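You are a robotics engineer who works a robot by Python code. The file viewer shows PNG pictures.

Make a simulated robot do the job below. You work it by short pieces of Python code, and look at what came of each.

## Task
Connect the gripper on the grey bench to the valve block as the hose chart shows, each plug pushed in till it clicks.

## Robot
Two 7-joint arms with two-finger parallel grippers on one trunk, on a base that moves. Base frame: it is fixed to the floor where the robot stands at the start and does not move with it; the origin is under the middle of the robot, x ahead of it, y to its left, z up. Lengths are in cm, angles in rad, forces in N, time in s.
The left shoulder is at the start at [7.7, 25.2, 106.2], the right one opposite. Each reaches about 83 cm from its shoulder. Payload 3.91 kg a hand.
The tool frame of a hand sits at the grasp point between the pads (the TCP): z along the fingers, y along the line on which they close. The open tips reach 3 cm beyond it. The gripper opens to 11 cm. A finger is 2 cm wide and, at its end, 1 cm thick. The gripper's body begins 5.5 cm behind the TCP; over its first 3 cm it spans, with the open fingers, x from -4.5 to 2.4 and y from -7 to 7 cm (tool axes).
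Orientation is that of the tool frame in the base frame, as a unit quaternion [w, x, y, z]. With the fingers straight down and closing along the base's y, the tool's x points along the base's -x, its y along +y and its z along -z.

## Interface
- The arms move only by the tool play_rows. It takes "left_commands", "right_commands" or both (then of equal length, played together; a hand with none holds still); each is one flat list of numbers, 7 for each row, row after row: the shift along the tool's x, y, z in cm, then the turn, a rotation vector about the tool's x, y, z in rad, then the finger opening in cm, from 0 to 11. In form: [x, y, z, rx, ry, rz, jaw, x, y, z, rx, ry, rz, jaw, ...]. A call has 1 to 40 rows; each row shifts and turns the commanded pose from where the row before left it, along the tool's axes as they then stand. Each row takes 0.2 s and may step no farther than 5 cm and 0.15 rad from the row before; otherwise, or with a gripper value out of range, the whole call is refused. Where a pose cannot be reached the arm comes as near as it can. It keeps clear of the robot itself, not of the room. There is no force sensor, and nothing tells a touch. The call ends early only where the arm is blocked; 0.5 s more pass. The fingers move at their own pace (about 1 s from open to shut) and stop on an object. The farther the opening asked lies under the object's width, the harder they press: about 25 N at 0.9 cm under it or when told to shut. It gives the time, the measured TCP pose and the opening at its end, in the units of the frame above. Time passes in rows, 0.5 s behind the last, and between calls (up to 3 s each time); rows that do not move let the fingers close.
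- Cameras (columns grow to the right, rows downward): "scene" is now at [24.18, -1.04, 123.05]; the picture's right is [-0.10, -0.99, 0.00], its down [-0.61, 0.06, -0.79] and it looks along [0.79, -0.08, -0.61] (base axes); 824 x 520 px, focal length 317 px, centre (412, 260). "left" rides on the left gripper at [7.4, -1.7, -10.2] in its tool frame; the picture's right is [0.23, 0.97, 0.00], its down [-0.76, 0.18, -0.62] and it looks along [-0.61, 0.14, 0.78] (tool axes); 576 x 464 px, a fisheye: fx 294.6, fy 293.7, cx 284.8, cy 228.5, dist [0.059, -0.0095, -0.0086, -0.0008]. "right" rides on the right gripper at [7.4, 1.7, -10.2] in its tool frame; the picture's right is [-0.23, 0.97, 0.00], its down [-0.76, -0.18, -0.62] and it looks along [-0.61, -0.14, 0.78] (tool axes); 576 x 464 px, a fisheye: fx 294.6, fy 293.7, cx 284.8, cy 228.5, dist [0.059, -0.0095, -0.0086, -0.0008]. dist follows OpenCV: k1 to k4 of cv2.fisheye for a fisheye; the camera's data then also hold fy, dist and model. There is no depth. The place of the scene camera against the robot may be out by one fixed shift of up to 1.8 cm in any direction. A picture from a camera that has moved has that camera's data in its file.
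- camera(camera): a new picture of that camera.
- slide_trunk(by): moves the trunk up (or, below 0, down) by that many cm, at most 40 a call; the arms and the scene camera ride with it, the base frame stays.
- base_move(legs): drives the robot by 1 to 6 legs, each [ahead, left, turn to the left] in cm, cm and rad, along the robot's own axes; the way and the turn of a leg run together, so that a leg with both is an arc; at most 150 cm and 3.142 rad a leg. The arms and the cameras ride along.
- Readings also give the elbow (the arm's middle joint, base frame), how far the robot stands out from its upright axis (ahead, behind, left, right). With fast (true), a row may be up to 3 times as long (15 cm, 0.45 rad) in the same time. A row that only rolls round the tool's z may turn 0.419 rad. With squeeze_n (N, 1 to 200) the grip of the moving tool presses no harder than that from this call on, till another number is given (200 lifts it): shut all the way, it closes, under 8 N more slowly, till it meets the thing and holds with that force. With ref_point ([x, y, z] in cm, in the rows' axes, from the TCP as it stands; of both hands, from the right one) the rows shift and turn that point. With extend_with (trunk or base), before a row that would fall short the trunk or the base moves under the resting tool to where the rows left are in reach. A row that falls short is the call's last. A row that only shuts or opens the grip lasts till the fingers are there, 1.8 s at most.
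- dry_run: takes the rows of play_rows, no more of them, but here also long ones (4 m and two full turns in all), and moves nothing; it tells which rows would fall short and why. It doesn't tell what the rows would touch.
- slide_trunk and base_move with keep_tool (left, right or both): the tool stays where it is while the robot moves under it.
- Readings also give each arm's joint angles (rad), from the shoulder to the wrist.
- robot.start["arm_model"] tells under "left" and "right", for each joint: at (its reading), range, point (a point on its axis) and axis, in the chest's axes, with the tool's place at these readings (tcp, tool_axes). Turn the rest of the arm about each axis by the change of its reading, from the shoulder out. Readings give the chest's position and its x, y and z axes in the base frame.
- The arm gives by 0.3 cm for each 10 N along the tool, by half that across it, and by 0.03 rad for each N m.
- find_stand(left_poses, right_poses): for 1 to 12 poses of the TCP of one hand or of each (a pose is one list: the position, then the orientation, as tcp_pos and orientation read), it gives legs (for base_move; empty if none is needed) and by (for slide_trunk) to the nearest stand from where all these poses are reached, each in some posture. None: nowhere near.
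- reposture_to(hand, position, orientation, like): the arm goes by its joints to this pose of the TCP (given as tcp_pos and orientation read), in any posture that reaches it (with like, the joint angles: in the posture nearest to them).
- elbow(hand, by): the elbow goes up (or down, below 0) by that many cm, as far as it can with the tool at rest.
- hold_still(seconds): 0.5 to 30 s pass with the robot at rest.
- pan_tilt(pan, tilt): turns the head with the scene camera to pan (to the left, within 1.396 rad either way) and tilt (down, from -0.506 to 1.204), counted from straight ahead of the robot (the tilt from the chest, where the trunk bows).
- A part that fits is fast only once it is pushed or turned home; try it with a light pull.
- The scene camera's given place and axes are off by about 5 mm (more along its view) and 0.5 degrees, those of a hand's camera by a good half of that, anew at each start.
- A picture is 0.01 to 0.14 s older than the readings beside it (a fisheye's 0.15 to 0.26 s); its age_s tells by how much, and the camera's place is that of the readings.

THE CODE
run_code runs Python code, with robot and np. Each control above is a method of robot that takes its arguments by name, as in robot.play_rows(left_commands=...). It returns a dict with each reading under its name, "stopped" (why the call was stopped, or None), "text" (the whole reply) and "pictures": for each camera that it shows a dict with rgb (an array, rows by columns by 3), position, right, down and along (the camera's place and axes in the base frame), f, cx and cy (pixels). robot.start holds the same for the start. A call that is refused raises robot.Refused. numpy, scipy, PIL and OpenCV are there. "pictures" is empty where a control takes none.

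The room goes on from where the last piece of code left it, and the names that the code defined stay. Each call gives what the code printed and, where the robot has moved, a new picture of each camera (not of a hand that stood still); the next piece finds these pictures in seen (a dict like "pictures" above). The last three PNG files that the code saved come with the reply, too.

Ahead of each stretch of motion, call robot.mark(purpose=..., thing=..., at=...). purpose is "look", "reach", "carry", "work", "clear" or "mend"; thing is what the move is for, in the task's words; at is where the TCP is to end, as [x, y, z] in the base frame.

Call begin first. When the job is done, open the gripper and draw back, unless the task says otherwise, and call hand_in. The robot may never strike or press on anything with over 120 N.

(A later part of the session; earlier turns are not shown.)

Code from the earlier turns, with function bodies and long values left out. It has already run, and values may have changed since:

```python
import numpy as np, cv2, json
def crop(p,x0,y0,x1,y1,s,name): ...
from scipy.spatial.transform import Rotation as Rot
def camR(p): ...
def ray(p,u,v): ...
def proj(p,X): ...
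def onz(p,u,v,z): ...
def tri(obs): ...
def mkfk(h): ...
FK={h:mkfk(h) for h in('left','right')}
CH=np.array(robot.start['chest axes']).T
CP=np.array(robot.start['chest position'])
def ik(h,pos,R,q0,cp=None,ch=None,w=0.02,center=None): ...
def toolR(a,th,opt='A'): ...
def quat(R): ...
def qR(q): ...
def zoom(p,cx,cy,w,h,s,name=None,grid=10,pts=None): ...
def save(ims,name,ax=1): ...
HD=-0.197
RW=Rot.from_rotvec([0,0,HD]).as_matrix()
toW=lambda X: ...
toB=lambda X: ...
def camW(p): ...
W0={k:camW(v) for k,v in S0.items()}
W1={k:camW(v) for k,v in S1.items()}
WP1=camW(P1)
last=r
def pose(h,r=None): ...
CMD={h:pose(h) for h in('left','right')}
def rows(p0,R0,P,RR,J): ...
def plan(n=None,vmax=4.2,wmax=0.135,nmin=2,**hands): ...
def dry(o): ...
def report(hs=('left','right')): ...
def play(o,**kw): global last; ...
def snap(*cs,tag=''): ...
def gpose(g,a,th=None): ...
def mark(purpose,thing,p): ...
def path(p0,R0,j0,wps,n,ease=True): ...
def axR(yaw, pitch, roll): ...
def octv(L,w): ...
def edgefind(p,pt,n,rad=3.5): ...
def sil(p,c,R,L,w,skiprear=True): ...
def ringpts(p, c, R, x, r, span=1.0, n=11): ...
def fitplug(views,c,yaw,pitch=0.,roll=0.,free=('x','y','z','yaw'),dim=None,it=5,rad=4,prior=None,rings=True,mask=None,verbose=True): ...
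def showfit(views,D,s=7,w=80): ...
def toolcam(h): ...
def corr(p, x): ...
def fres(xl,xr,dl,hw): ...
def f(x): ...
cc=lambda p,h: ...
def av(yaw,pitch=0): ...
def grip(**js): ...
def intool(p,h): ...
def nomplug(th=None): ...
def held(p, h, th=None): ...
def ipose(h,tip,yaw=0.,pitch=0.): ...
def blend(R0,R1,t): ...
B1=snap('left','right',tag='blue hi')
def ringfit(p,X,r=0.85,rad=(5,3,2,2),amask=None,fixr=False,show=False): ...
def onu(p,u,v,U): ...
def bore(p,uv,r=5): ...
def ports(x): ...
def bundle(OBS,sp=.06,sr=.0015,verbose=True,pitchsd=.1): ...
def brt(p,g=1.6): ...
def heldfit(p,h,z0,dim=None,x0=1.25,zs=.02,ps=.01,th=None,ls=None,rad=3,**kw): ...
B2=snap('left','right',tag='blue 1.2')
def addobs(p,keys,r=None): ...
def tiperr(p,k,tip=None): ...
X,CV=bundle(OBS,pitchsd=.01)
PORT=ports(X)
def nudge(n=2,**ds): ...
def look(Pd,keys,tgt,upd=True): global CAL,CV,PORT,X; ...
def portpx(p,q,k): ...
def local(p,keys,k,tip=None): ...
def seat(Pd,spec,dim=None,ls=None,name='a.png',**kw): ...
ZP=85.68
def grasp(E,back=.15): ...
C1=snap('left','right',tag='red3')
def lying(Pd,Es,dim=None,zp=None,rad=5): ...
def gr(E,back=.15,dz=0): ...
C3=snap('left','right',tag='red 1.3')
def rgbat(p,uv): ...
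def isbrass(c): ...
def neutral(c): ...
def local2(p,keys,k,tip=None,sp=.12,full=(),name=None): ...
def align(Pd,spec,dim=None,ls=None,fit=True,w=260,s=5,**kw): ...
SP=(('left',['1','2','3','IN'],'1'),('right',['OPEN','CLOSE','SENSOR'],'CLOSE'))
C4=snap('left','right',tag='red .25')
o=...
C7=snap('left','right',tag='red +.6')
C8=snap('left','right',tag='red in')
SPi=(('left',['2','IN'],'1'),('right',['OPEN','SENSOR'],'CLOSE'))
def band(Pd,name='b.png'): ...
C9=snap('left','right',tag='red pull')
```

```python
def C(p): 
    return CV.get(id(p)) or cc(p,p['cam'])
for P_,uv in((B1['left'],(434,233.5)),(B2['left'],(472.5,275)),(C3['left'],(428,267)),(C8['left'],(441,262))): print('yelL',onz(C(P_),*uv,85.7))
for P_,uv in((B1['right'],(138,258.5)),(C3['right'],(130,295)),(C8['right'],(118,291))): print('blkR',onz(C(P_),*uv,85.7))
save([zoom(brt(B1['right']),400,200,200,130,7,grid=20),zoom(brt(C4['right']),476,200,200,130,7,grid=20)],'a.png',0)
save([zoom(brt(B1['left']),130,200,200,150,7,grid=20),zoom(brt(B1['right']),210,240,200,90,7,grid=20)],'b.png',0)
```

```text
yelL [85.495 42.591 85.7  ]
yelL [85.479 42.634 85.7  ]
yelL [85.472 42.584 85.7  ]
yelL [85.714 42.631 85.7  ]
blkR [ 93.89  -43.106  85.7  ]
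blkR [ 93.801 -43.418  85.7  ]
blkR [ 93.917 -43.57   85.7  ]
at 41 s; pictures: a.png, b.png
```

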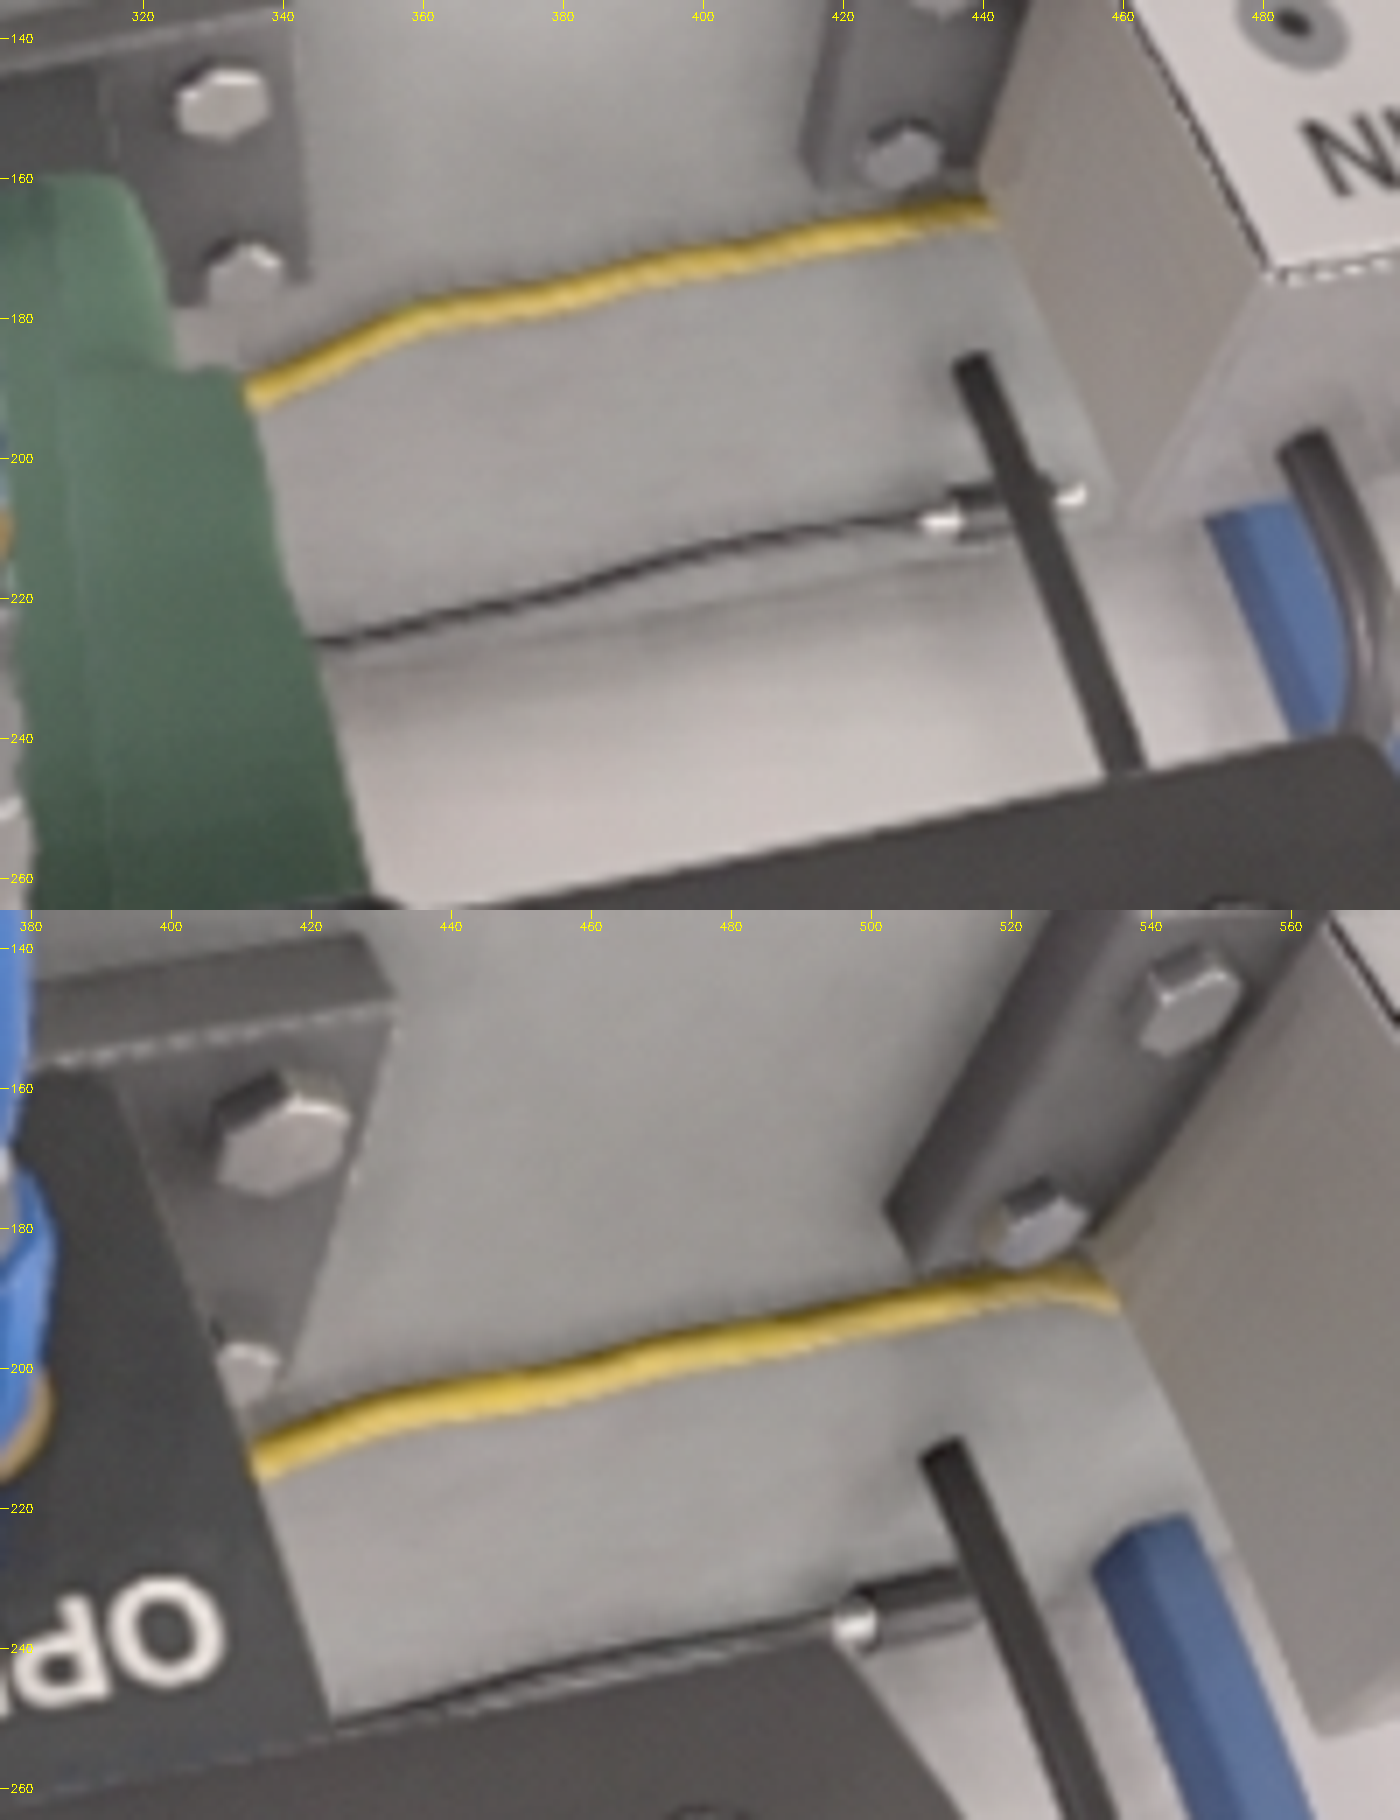

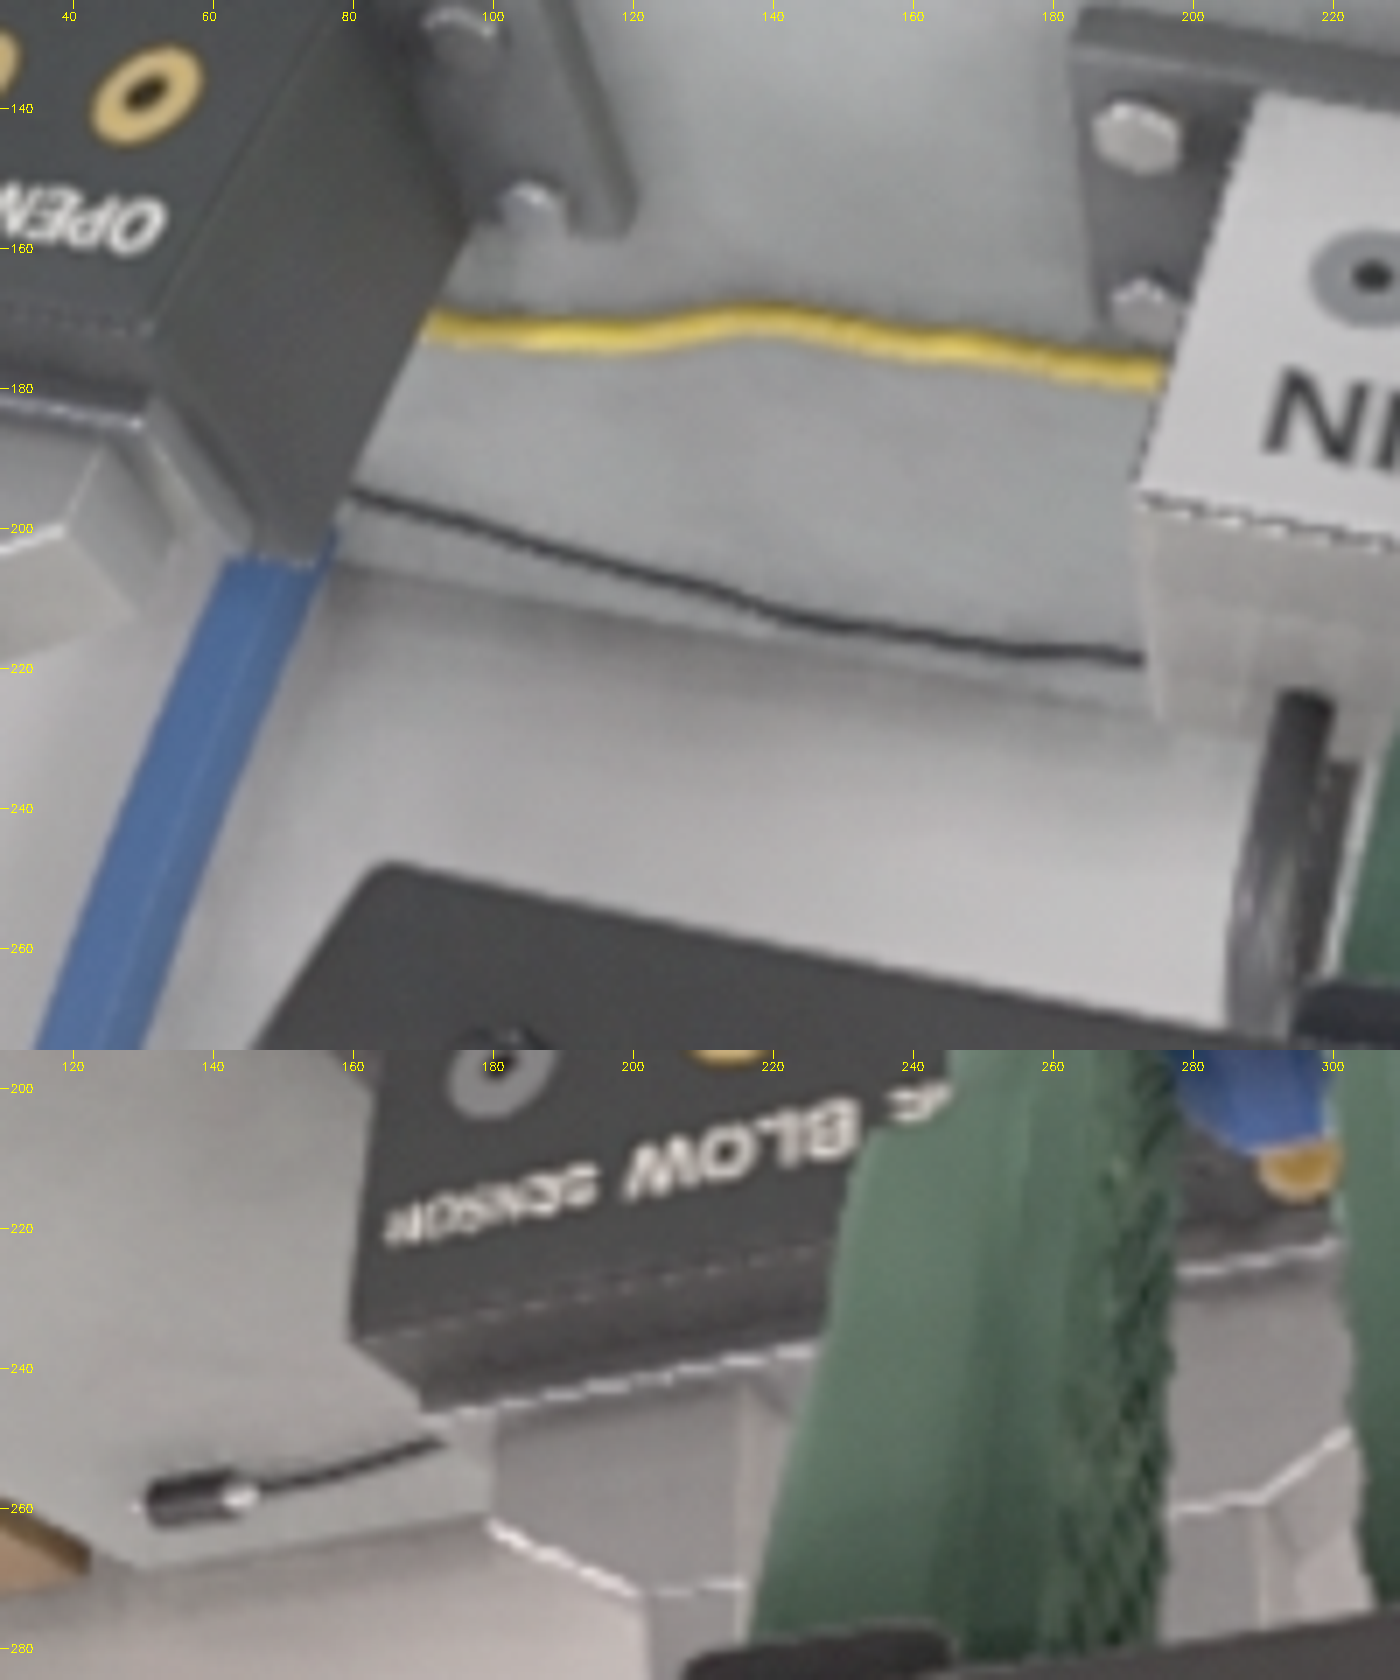

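```python
b1r,b1l,c4r=C(B1['right']),C(B1['left']),C(C4['right'])
print('cable foot',onz(b1r,438.3,186,85),onz(c4r,510,211.5,85),tri([(b1r,438.3,186),(c4r,510,211.5)]))
print('cable top-of-block',tri([(b1r,486,197.5),(b1l,216,224.5)]))
print('yellow',[onz(b1r,*x,85.3).round(1) for x in[(336,191),(360,180),(400,172.5),(440,165)]],[onz(b1l,*x,85.3).round(1) for x in[(91,171),(120,172.5),(140,170.5),(195,178.5)]],onz(c4r,534,190,85.3))
print('black',[onz(b1r,*x,85.25).round(1) for x in[(345,226),(400,213),(431,209),(172,251),(147,258)]],[onz(b1l,*x,85.25).round(1) for x in[(80,195),(145,213),(192,219)]])
print('blk plug L rear,front,tip',[onz(b1r,*x,85.7).round(2) for x in[(436.5,208),(450,205.5),(454.5,205)]],onz(c4r,500,235.5,85.7))
print('blk plug R',[onz(b1r,*x,85.7).round(2) for x in[(142,258),(131.5,259.5),(128.5,260)]])
print('plate back corners',onz(b1r,343.5,174.5,86),onz(b1l,118,158,86),onz(b1r,416.5,161.5,86),onz(c4r,502.5,177.5,85))
print('table back',onz(b1r,130,268.5,85),onz(b1l,190,227,85),onz(b1r,440,214,85))
print('post L',onz(b1r,472,208.5,85),onz(b1r,484,206,85),onz(c4r,532,228,85),onz(c4r,545,221,85))
print('valve top corners',tri([(b1r,480.5,173.5),(b1l,192.5,195.5)]),tri([(b1r,460,209),(b1l,195.5,227)]))
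s1=W1['scene'];s0=W0['scene']
print('scene: arch top',tri([(s1,359,146),(s0,346.5,139.5),(WP1,385,287.5)]))
print('scene: jaw top',tri([(s1,481,139.5),(s0,428.5,132.5),(WP1,463,286)]), 'valve top',tri([(s1,308,161),(s0,304,146),(WP1,346,294)]))
print('scene: chart BL,BR',tri([(s1,305,98.5),(s0,310,103),(WP1,356.5,256)]),tri([(s1,509,98.5),(s0,465,107),(WP1,495,262.5)]))
print('scene: chart TL',onu(WP1,351.5,155.5,99),onu(WP1,501,153.5,99))
save([zoom(brt(C8['right']),500,240,150,200,5,grid=20),zoom(brt(B2['right']),500,240,150,200,5,grid=20)],'a.png',1)
```

```text
cable foot [90.022 10.122 85.   ] [90.132 10.286 85.   ] (array([89.717,  9.98 , 85.18 ]), [array([ 0.002, -0.006]), array([-0.002,  0.007])])
cable top-of-block (array([79.38 , 10.094, 93.759]), [array([-0.013, -0.062]), array([-0.011,  0.065])])
yellow [array([85.8, -5.6, 85.3]), array([84.3, -2.3, 85.3]), array([84.3,  3.1, 85.3]), array([84.2,  8.9, 85.3])] [array([ 86.6, -10.9,  85.3]), array([85.7, -5.7, 85.3]), array([84.4, -2.3, 85.3]), array([84.1,  5.5, 85.3])] [85.053 10.977 85.3  ]
black [array([96.9, -4.8, 85.2]), array([96. ,  4.6, 85.2]), array([96.7, 10.3, 85.2]), array([ 94.3, -35.6,  85.2]), array([ 95.2, -42. ,  85.2])] [array([ 94.9, -16.4,  85.2]), array([97.2, -4.3, 85.2]), array([96.3,  4.3, 85.2])]
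blk plug L rear,front,tip [array([95.81, 10.96, 85.7 ]), array([95.85, 13.5 , 85.7 ]), array([95.99, 14.4 , 85.7 ])] [96.004 11.295 85.7  ]
blk plug R [array([ 93.99, -42.21,  85.7 ]), array([ 93.81, -44.66,  85.7 ]), array([ 93.79, -45.4 ,  85.7 ])]
plate back corners [81.506 -4.528 86.   ] [81.383 -4.534 86.   ] [81.557  4.781 86.   ] [81.827  5.145 85.   ]
table back [ 99.11  -49.531  85.   ] [100.105   3.603  85.   ] [99.88 12.92 85.  ]
post L [100.243  19.719  85.   ] [100.208  22.377  85.   ] [98.081 18.853 85.   ] [96.393 20.501 85.   ]
valve top corners (array([74.914,  7.809, 93.437]), [array([0.045, 0.222]), array([ 0.037, -0.231])]) (array([81.645,  7.69 , 93.413]), [array([-0.03 , -0.144]), array([-0.025,  0.147])])
scene: arch top (array([88.546, 10.724, 96.844]), [array([-0.097, -0.603]), array([ 0.056, -0.44 ]), array([-0.079,  0.785])])
scene: jaw top (array([ 77.115, -11.86 , 102.533]), [array([ 0.067, -1.224]), array([ 0.552, -0.815]), array([-0.552,  1.498])]) valve top (array([78.856, 18.657, 97.9  ]), [array([ 0.043, -0.561]), array([-0.137, -0.162]), array([-0.004,  0.504])])
scene: chart BL,BR (array([ 97.373,  22.577, 103.696]), [array([-0.059, -0.898]), array([0.191, 0.024]), array([-0.228,  0.512])]) (array([ 94.7  , -20.265, 104.294]), [array([-0.132, -0.59 ]), array([ 0.028, -0.79 ]), array([0.128, 1.039])])
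scene: chart TL [ 99.     23.3   134.515] [ 99.    -20.166 134.451]
at 41 s; pictures: a.png
```

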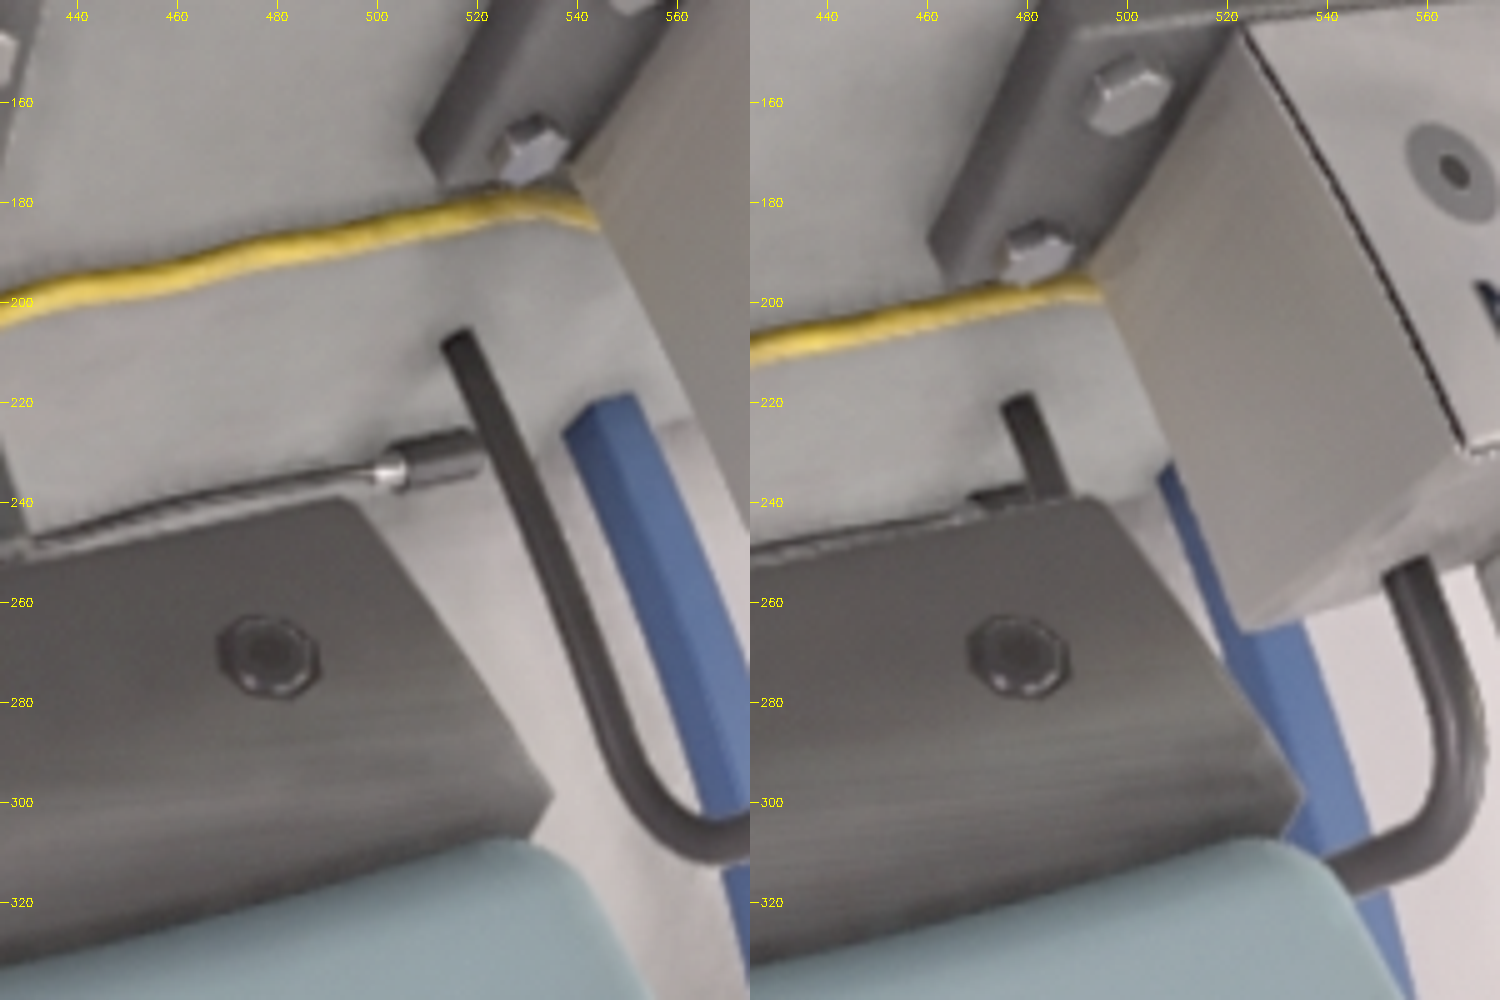

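```python
def poseB(p,R): return [float(x) for x in toB(p)]+quat(RW@R)
def fs(l=None,r=None):
    kw={}
    if l:kw['left_poses']=[poseB(*x) for x in l]
    if r:kw['right_poses']=[poseB(*x) for x in r]
    print(robot.find_stand(**kw)['text'])
pY=gpose((85.5,42.5,85.62),(0,1,0));pK=gpose((93.9,-43.3,85.62),(0,-1,0))
fs(l=[pY]);fs(r=[pK]);fs(l=[pY],r=[pK])
def onerow(h,p,R):
    p0,R0=CMD[h];return [float(x) for x in np.r_[R0.T@(p-p0),Rot.from_matrix(R0.T@R).as_rotvec(),3]]
print(robot.dry_run(left_commands=onerow('left',*pY))['text'])
print(robot.dry_run(right_commands=onerow('right',*pK))['text'])
p=cc(C1['right'],'right')
for uv in[(5,110),(40,60),(90,20),(20,400)]:print(uv,ray(p,*uv),p['position'])
save([zoom(brt(C1['right']),70,80,140,160,5,grid=20),zoom(brt(C1['right']),70,380,140,160,5,grid=20)],'a.png')
```

```text
legs: [[22.5, 0.0, 0.0], [0.0, 0.0, -0.262]]
by: 0.0
legs: [[22.5, -15.0, 0.0], [0.0, 0.0, 0.524]]
by: 10.0
legs: [[30.0, 0.0, 0.0]]
by: 10.0
left hand would fall short: row 1 (row 1: the arm is stretched; short by 13.7 cm and 0.908 rad; no clear posture reaches the last pose from here; it does with the base 20.0 cm ahead and 0.0 to the left; with extend_with the robot looks for a place from which the rows are in reach)
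right hand would fall short: row 1 (row 1: the arm is stretched; short by 25.5 cm and 1.082 rad; no clear posture reaches the last pose from here; it does with the base 30.0 cm ahead and 0.0 to the left; with extend_with the robot looks for a place from which the rows are in reach)
(5, 110) [-0.766 -0.184 -0.616] [43.002 -1.474 97.55 ]
(40, 60) [-0.655 -0.155 -0.74 ] [43.002 -1.474 97.55 ]
(90, 20) [-0.51  -0.154 -0.846] [43.002 -1.474 97.55 ]
(20, 400) [-0.85  -0.517  0.104] [43.002 -1.474 97.55 ]
at 41 s; pictures: scene, a.png
```

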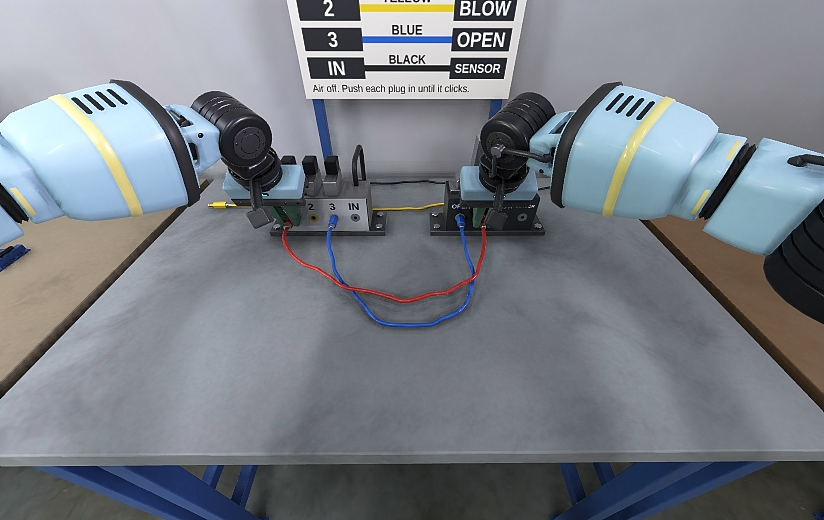

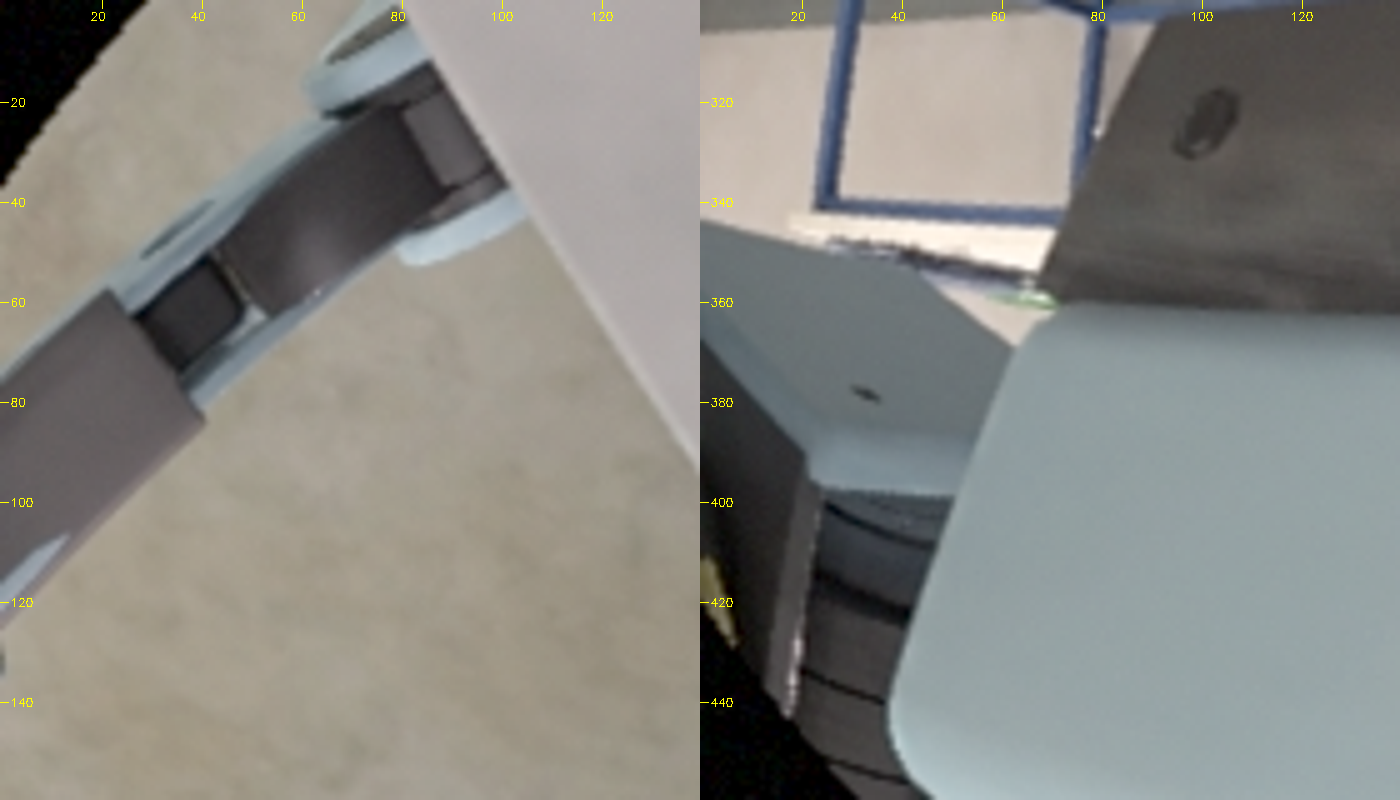

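```python
def multi(h,p,R):
    p0,R0=CMD[h];x=rows(p0,R0,*path(p0,R0,3,[((p0+p)/2+[-8,0,8],blend(R0,R,.6),3,1),(p,R,3,1)],14,ease=False));return [float(v) for v in x.ravel()]
for u in (68,70,71,72,74,76,78):
    print(u,robot.dry_run(right_commands=multi('right',*gpose((u,-34,85.62),(0,-1,0))))['text'][:330])
```

```text
68 every row is in reach
70 every row is in reach
71 every row is in reach
72 right hand would fall short: row 14 (row 14: the arm is stretched; short by 0.5 cm and 0.017 rad; the last pose is in reach with the trunk moved by -5.0 cm; with extend_with the robot looks for a place from which the rows are in reach)
74 right hand would fall short: row 14 (row 14: the arm is stretched; short by 2.8 cm and 0.07 rad; no clear posture reaches the last pose from here; it does with the base 10.0 cm ahead and 0.0 to the left; it does with the tool turned by [-0.087, -0.471, 0.209] rad about the base axes; with extend_with the robot looks for a place 
76 right hand would fall short: row 13, 14 (row 13: the arm is stretched; short by 1.3 cm and 0.035 rad; no clear posture reaches the last pose from here; it does with the base 10.0 cm ahead and 0.0 to the left; it does with the tool turned by [-0.087, -0.471, 0.209] rad about the base axes; with extend_with the robot looks for a p
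78 right hand would fall short: row 13, 14 (row 13: the arm is stretched; short by 3.5 cm and 0.087 rad; no clear posture reaches the last pose from here; it does with the base 10.0 cm ahead and 0.0 to the left and the trunk moved by -15.0; with extend_with the robot looks for a place from which the rows are in reach)
at 41 s; pictures: scene
```

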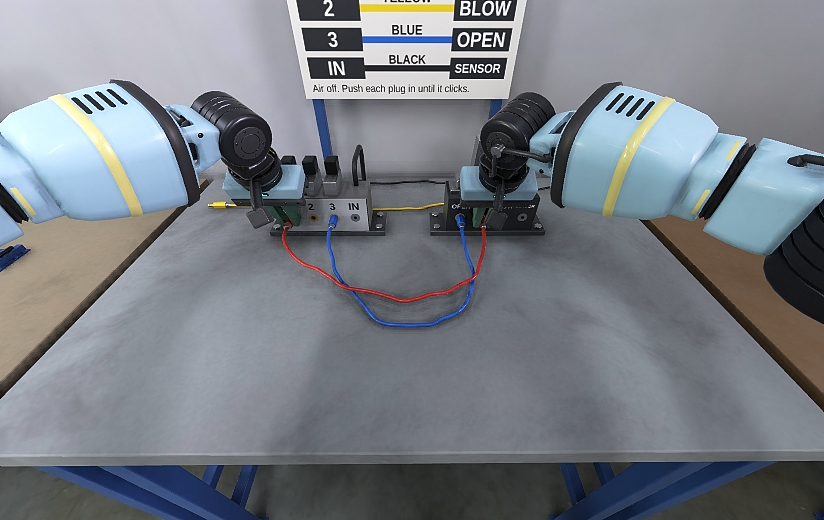

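```python
l1,r1=cc(W1['left'],'left'),cc(W1['right'],'right')
print('edge',[onz(l1,*x,85).round(1) for x in[(400,56),(547,127),(455,272)]],[onz(r1,*x,85).round(1) for x in[(58,203),(300,133),(500,107),(108,280)]])
print('left items',[onz(l1,*x,85).round(1) for x in[(532,280),(570,266),(498,330),(545,310),(515,346),(575,337)]])
print('right items',[onz(r1,*x,85).round(1) for x in[(22,290),(50,287),(68,310),(20,310),(0,290)]])
print('scene',[onz(WP1,*x,83.9).round(1) for x in[(128,348),(158,338),(146,311),(170,297),(192,299)]],onz(W1['scene'],812,293,83.9),onz(W1['scene'],28,250,83.9))
save([zoom(brt(W1['left']),510,330,130,200,5,grid=20),zoom(brt(W1['right']),65,320,130,200,5,grid=20)],'a.png')
```

```text
edge [array([36.2, 30.4, 85. ]), array([35.8, 49.8, 85. ]), array([58.2, 50.2, 85. ])] [array([ 35.6, -49. ,  85. ]), array([ 35.6, -15.4,  85. ]), array([36.1,  7.1, 85. ]), array([ 50.9, -50.4,  85. ])]
left items [array([57.4, 68.4, 85. ]), array([52.8, 76.7, 85. ]), array([71.8, 73.3, 85. ]), array([64.8, 82.9, 85. ]), array([78.6, 87.2, 85. ]), array([ 76.7, 119. ,  85. ])]
right items [array([ 50.4, -77.4,  85. ]), array([ 50.6, -66.6,  85. ]), array([ 57.6, -67.9,  85. ]), array([ 56.7, -87. ,  85. ]), array([ 49.5, -87.3,  85. ])]
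scene [array([64.4, 75.3, 83.9]), array([70.6, 72.7, 83.9]), array([85.6, 94.9, 83.9]), array([98.3, 99.1, 83.9]), array([98.2, 89.1, 83.9])] [ 58.954 -65.964  83.9  ] [70.37  72.972 83.9  ]
at 41 s; pictures: a.png
```

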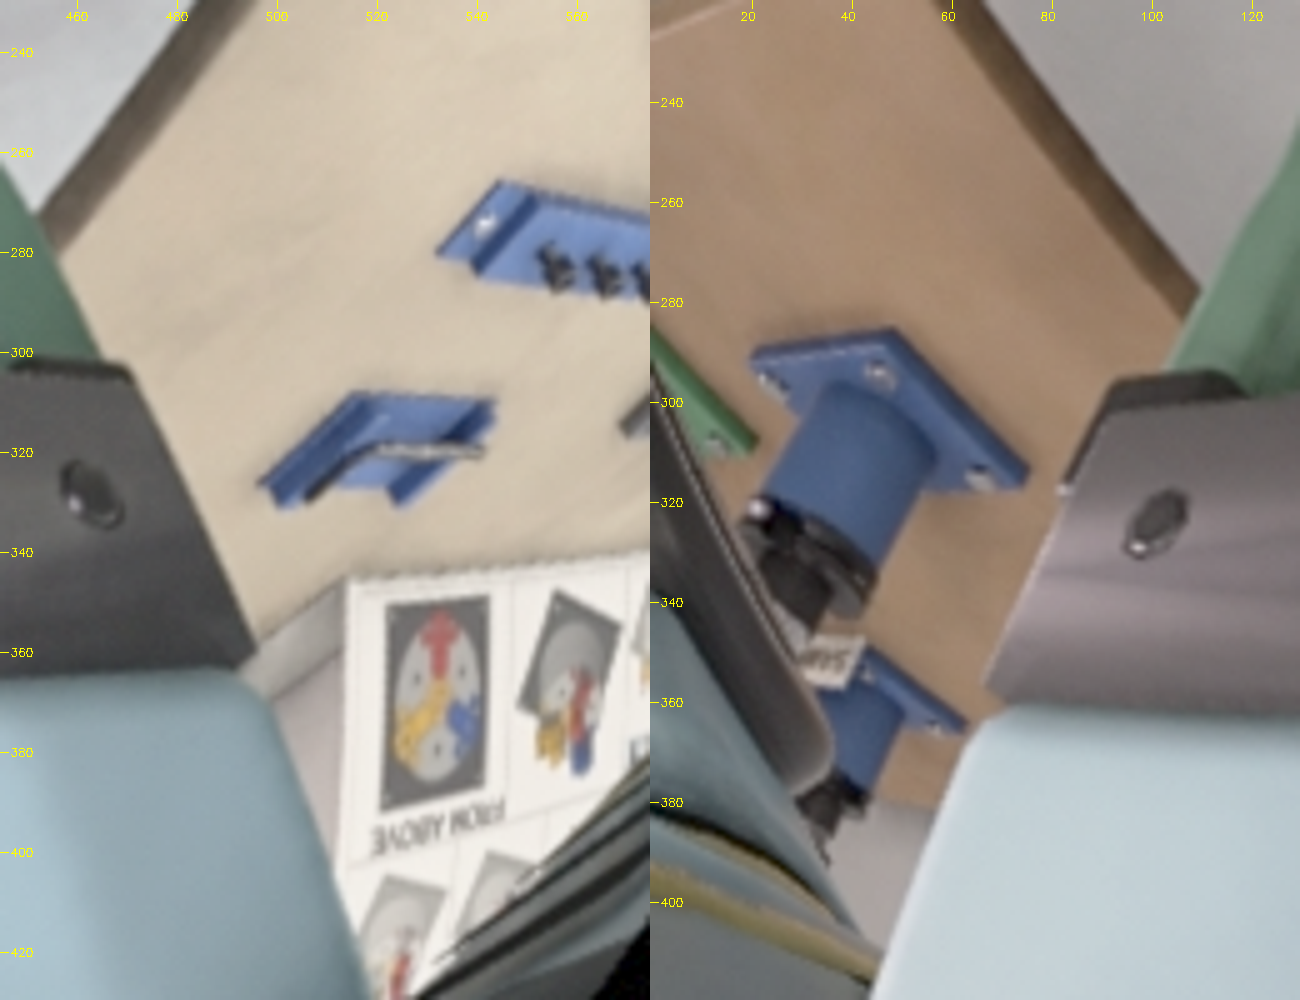

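```python
def ikW(h,p,R,base,q0=None):
    Rb=Rot.from_rotvec([0,0,base[2]]).as_matrix();cp=Rb@CP+[base[0],base[1],0];ch=Rb@CH
    q0=np.array([2.4,.6,-1.8,1.7,1.5,-1.6,1.5]) if h=='left' else np.array([2.4,.6,-1.8,1.7,-1.6,1.6,-1.])
    q,e=ik(h,p,R,q0,cp,ch,w=.05);P=FK[h](q)[2]@ch.T+cp
    return round(e,2),q.round(2),'elbow',P[3].round(0),'wrist',P[5].round(0)
st2=(17.5,10,0);st3=(14,16,.5)
print(ikW('left',*pY,st2))
for g,y,pt,st in(((74,67,113),1.65,.45,st2),((60,68,108),1.8,.3,st2),((42,66,103),2.1,.3,st2),((74,67,113),1.65,.45,st3),((42,66,103),2.1,.3,st3)):
    print(g,ikW('left',*gpose(g,av(y,pt)),st))
for g,y in(((72,39,85.6),-.75),((76,35,85.6),-.8),((68,40,85.6),-.6)):print(g,ikW('right',*gpose(g,av(y)),st3))
for st in((12,0,0),(16,0,0)):
  for h,k in(('left','2'),('right','BLOW')):
    print(k,ikW(h,*ipose(h,PORT[k]+[1.6,0,0]),st),ikW(h,*ipose(h,PORT[k]+[-7,0,20]),st))
```

```text
(np.float64(0.0), array([ 2.25,  0.39, -1.87,  0.9 ,  1.44, -1.64,  2.06]), 'elbow', array([ 57.,  45., 109.]), 'wrist', array([ 85.,  34., 106.]))
(74, 67, 113) (np.float64(0.0), array([ 2.78,  0.8 , -2.04,  1.19,  1.09, -2.  ,  1.69]), 'elbow', array([ 46.,  57., 120.]), 'wrist', array([ 75.,  50., 127.]))
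(60, 68, 108) (np.float64(5.3), array([ 2.97,  1.21, -2.13,  1.68,  1.21, -2.01,  1.96]), 'elbow', array([ 36.,  65., 116.]), 'wrist', array([ 64.,  56., 123.]))
(42, 66, 103) (np.float64(0.0), array([ 1.02,  2.12, -0.31,  2.25,  1.65, -2.01,  2.46]), 'elbow', array([ 20.,  64., 122.]), 'wrist', array([ 49.,  54., 119.]))
(74, 67, 113) (np.float64(4.39), array([ 2.46, -0.27, -1.55,  0.19,  0.79, -1.65,  1.38]), 'elbow', array([ 40.,  46., 116.]), 'wrist', array([ 70.,  49., 125.]))
(42, 66, 103) (np.float64(0.0), array([ 2.82,  0.57, -2.07,  1.81,  1.75, -2.01,  2.59]), 'elbow', array([ 22.,  67., 124.]), 'wrist', array([ 49.,  54., 119.]))
(72, 39, 85.6) (np.float64(0.0), array([ 2.28,  0.04, -1.85,  1.11, -1.63,  1.67, -0.85]), 'elbow', array([ 61.,  15., 110.]), 'wrist', array([ 65.,  45., 106.]))
(76, 35, 85.6) (np.float64(0.0), array([ 2.28,  0.15, -1.86,  1.13, -1.65,  1.66, -0.89]), 'elbow', array([ 63.,  12., 110.]), 'wrist', array([ 70.,  41., 106.]))
(68, 40, 85.6) (np.float64(0.0), array([ 2.3 ,  0.05, -1.84,  1.28, -1.65,  1.65, -0.84]), 'elbow', array([ 61.,  15., 111.]), 'wrist', array([ 61.,  45., 106.]))
2 (np.float64(0.0), array([ 2.35,  0.67, -1.77,  1.76,  1.35, -1.29,  1.14]), 'elbow', array([ 47.,  44., 112.]), 'wrist', array([ 65.,  18., 109.])) (np.float64(0.0), array([ 2.67,  0.71, -1.52,  1.84,  1.69, -1.66,  1.14]), 'elbow', array([ 43.,  45., 120.]), 'wrist', array([ 56.,  18., 129.]))
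BLOW (np.float64(0.0), array([ 2.39,  0.66, -1.82,  1.78, -1.78,  1.26, -1.98]), 'elbow', array([ 47., -43., 113.]), 'wrist', array([ 64., -18., 109.])) (np.float64(0.0), array([ 2.66,  0.71, -1.51,  1.86, -1.46,  1.67, -1.99]), 'elbow', array([ 43., -45., 120.]), 'wrist', array([ 55., -18., 129.]))
2 (np.float64(0.0), array([ 2.37,  0.73, -1.77,  1.93,  1.32, -1.32,  1.24]), 'elbow', array([ 50.,  45., 112.]), 'wrist', array([ 65.,  18., 109.])) (np.float64(0.0), array([ 2.69,  0.76, -1.5 ,  1.98,  1.73, -1.69,  1.23]), 'elbow', array([ 46.,  46., 120.]), 'wrist', array([ 56.,  18., 129.]))
BLOW (np.float64(0.0), array([ 2.41,  0.72, -1.82,  1.94, -1.8 ,  1.29, -1.87]), 'elbow', array([ 50., -45., 113.]), 'wrist', array([ 64., -18., 109.])) (np.float64(0.0), array([ 2.68,  0.75, -1.47,  1.99, -1.41,  1.7 , -1.89]), 'elbow', array([ 46., -46., 120.]), 'wrist', array([ 55., -18., 129.]))
at 41 s; pictures: none, as the robot has not moved
```

```python
mark("clear","red plugs",CMD['left'][0]+[-1.5,0,4])
grip(left=2.8,right=2.8)
st2=np.array([18,14,0.])
pl=pY[0]-[18,14,0]+[0,0,13];pr,Rr=gpose((47,-24,99),av(-1.15))
wp={'left':[(CMD['left'][0]+[-1.5,0,4],CMD['left'][1],3,.3),(pl,pY[1],3.6,1)],'right':[(CMD['right'][0]+[-1.5,0,4],CMD['right'][1],3,.3),(pr,Rr,3.6,1)]}
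o=plan(**wp);dry(o)
mark("reach","yellow hose, left plug",pY[0])
play(o)
```

```text
t 41.8 n 1
left [72.021 21.931 92.26 ] err [-0.048 -0.119  0.1  ] rot [ 0.002 -0.009 -0.001] w 2.78 [2.309, 0.485, -1.792, 1.154, 1.494, -1.175, 0.709]
right [ 71.508 -13.821  92.06 ] err [-0.05   0.013  0.02 ] rot [-0.003  0.    -0.002] w 2.8 [2.269, 0.323, -1.721, 1.105, -1.716, 1.239, -2.314]
20 rows: every row is in reach
t 46.3 n 20
left [ 67.41   27.302 101.1  ] err [-0.09  -0.056 -0.077] rot [-0.002  0.002 -0.004] w 3.47 [2.442, 0.262, -1.874, 0.764, 1.552, -1.817, 1.976]
right [ 46.5   -22.942 101.4  ] err [-0.034  0.015 -0.157] rot [ 0.001 -0.003  0.001] w 3.59 [2.62, 0.702, -1.754, 2.021, -1.464, 1.852, -0.75]
at 46 s; pictures: scene, right, left
```

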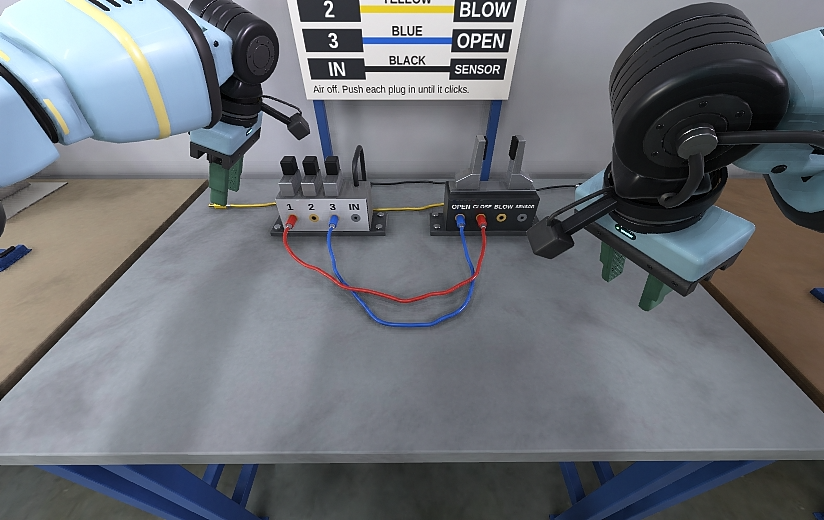

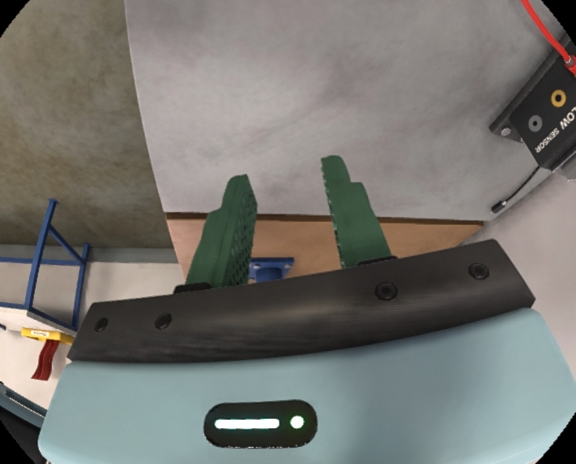

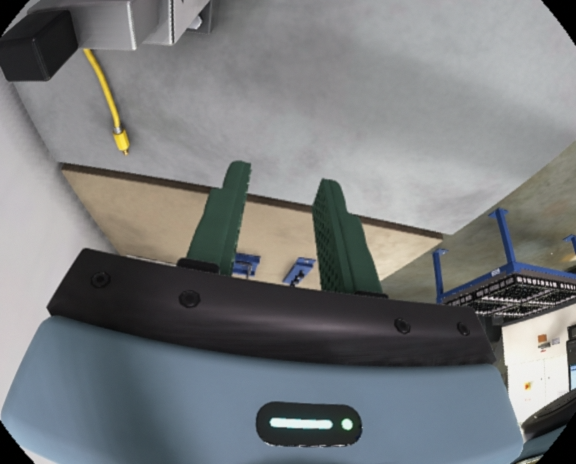

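```python
D0=snap('left','right',tag='pre st2')
p=cc(D0['left'],'left');YP=fitplug([p],onz(p,122,141,ZP),np.pi/2,free=('x','y','yaw'),rings=False,rad=2.5)
def baseW(r=None):
    x,y,t=(r or last)['robot x, y, heading'];w=toW([x,y,0]);return np.array([w[0],w[1],t-HD])
def sync():
    for h in CMD: CMD[h]=pose(h)
def leg(b0,b1):
    dt=b1[2]-b0[2];d=Rot.from_rotvec([0,0,-b0[2]-dt/2]).as_matrix()@np.r_[b1[:2]-b0[:2],0]
    k=1 if abs(dt)<1e-3 else (dt/2)/np.sin(dt/2)
    return [float(d[0]*k),float(d[1]*k),float(dt)]
def drive(b1,b0=None,**kw):
    global last
    lg=leg(baseW() if b0 is None else np.array(b0,float),np.array(b1,float));last=robot.base_move(legs=[lg],**kw);sync()
    print(lg,last['stopped'],'t',last['time_s'],'base',baseW(),'chest',toW(last['chest position']));report()
drive(st2,b0=(0,0,0))
```

```text
{'x': 85.536, 'y': 42.273, 'yaw': 1.578} rms 0.19 29
[18.0, 14.0, 0.0] None t 48.5 base [17.725 13.888 -0.005] chest [ 23.363  13.84  107.32 ]
left [ 85.562  41.092 101.13 ] err [0. 0. 0.] rot [0. 0. 0.] w 3.47 [2.442, 0.262, -1.876, 0.764, 1.55, -1.819, 1.984]
right [ 64.207  -9.119 101.39 ] err [0. 0. 0.] rot [0. 0. 0.] w 3.59 [2.62, 0.702, -1.754, 2.021, -1.464, 1.852, -0.75]
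at 49 s; pictures: scene, right, left
```

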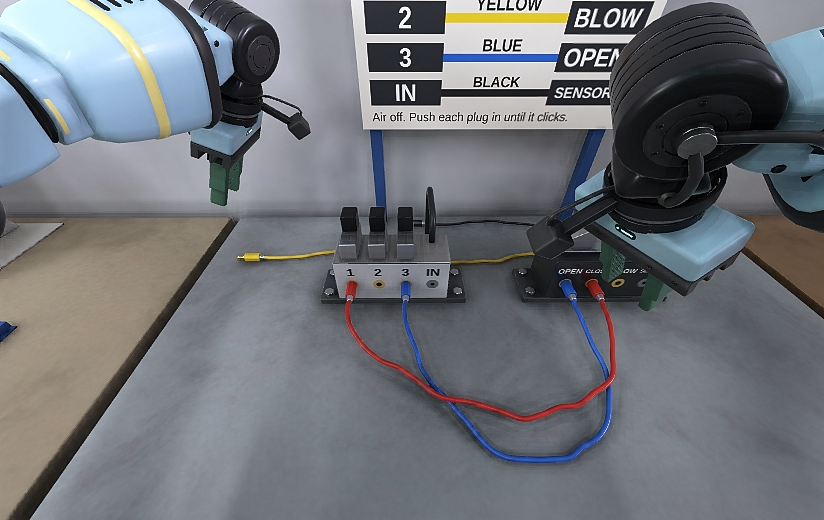

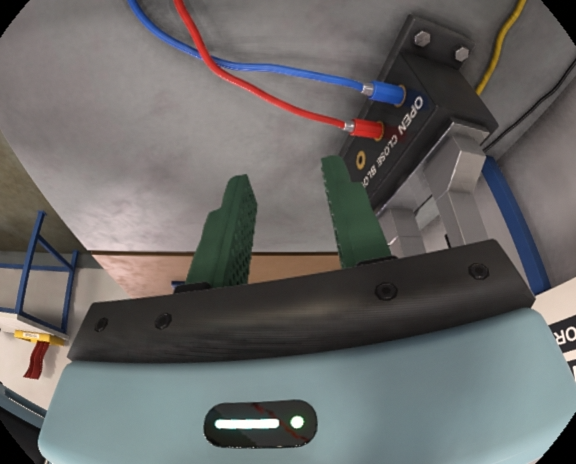

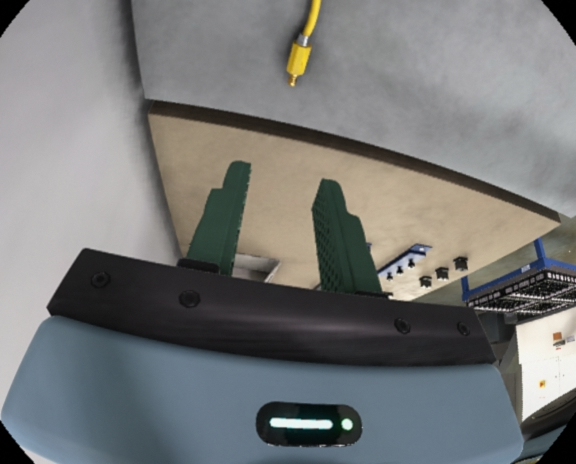

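```python
D1=snap('left','right','scene',tag='st2')
p=cc(D1['left'],'left');YP=fitplug([p],onz(p,299,58,ZP),np.pi/2,free=('x','y','yaw'),rad=3)
zoom(brt(D1['right']),375,115,100,100,10,'b.png')
print('neighbour edge',tri([(p,148,112),(cc(D0['left'],'left'),62,169)]),tri([(p,146,98),(cc(D0['left'],'left'),60,162)]))
p1,R1=gr(YP);play(plan(vmax=3.5,left=[(p1+[0,0,3.0],R1,3.6,1)]))
D2=snap('left',tag='yel3');G=lying(D2,{'left':YP})
```

```text
{'x': 85.538, 'y': 41.931, 'yaw': 1.585} rms 0.39 68
neighbour edge (array([99.269, 51.83 , 85.017]), [array([1.023, 1.869]), array([-0.788, -1.207])]) (array([99.345, 50.405, 84.612]), [array([1.933, 3.141]), array([-1.475, -1.983])])
t 49.7 n 4
left [85.595 40.466 91.31 ] err [ 0.039 -0.223  0.133] rot [0.003 0.001 0.002] w 3.47 [2.302, 0.295, -1.899, 0.866, 1.515, -1.691, 2.117]
{'x': 85.544, 'y': 41.424, 'yaw': 1.606} rms 0.72 80
{'x': 85.457, 'y': 42.042, 'z': 85.084, 'yaw': 1.593} rms 0.3 78
at 50 s; pictures: scene, left, b.png, a.png
```

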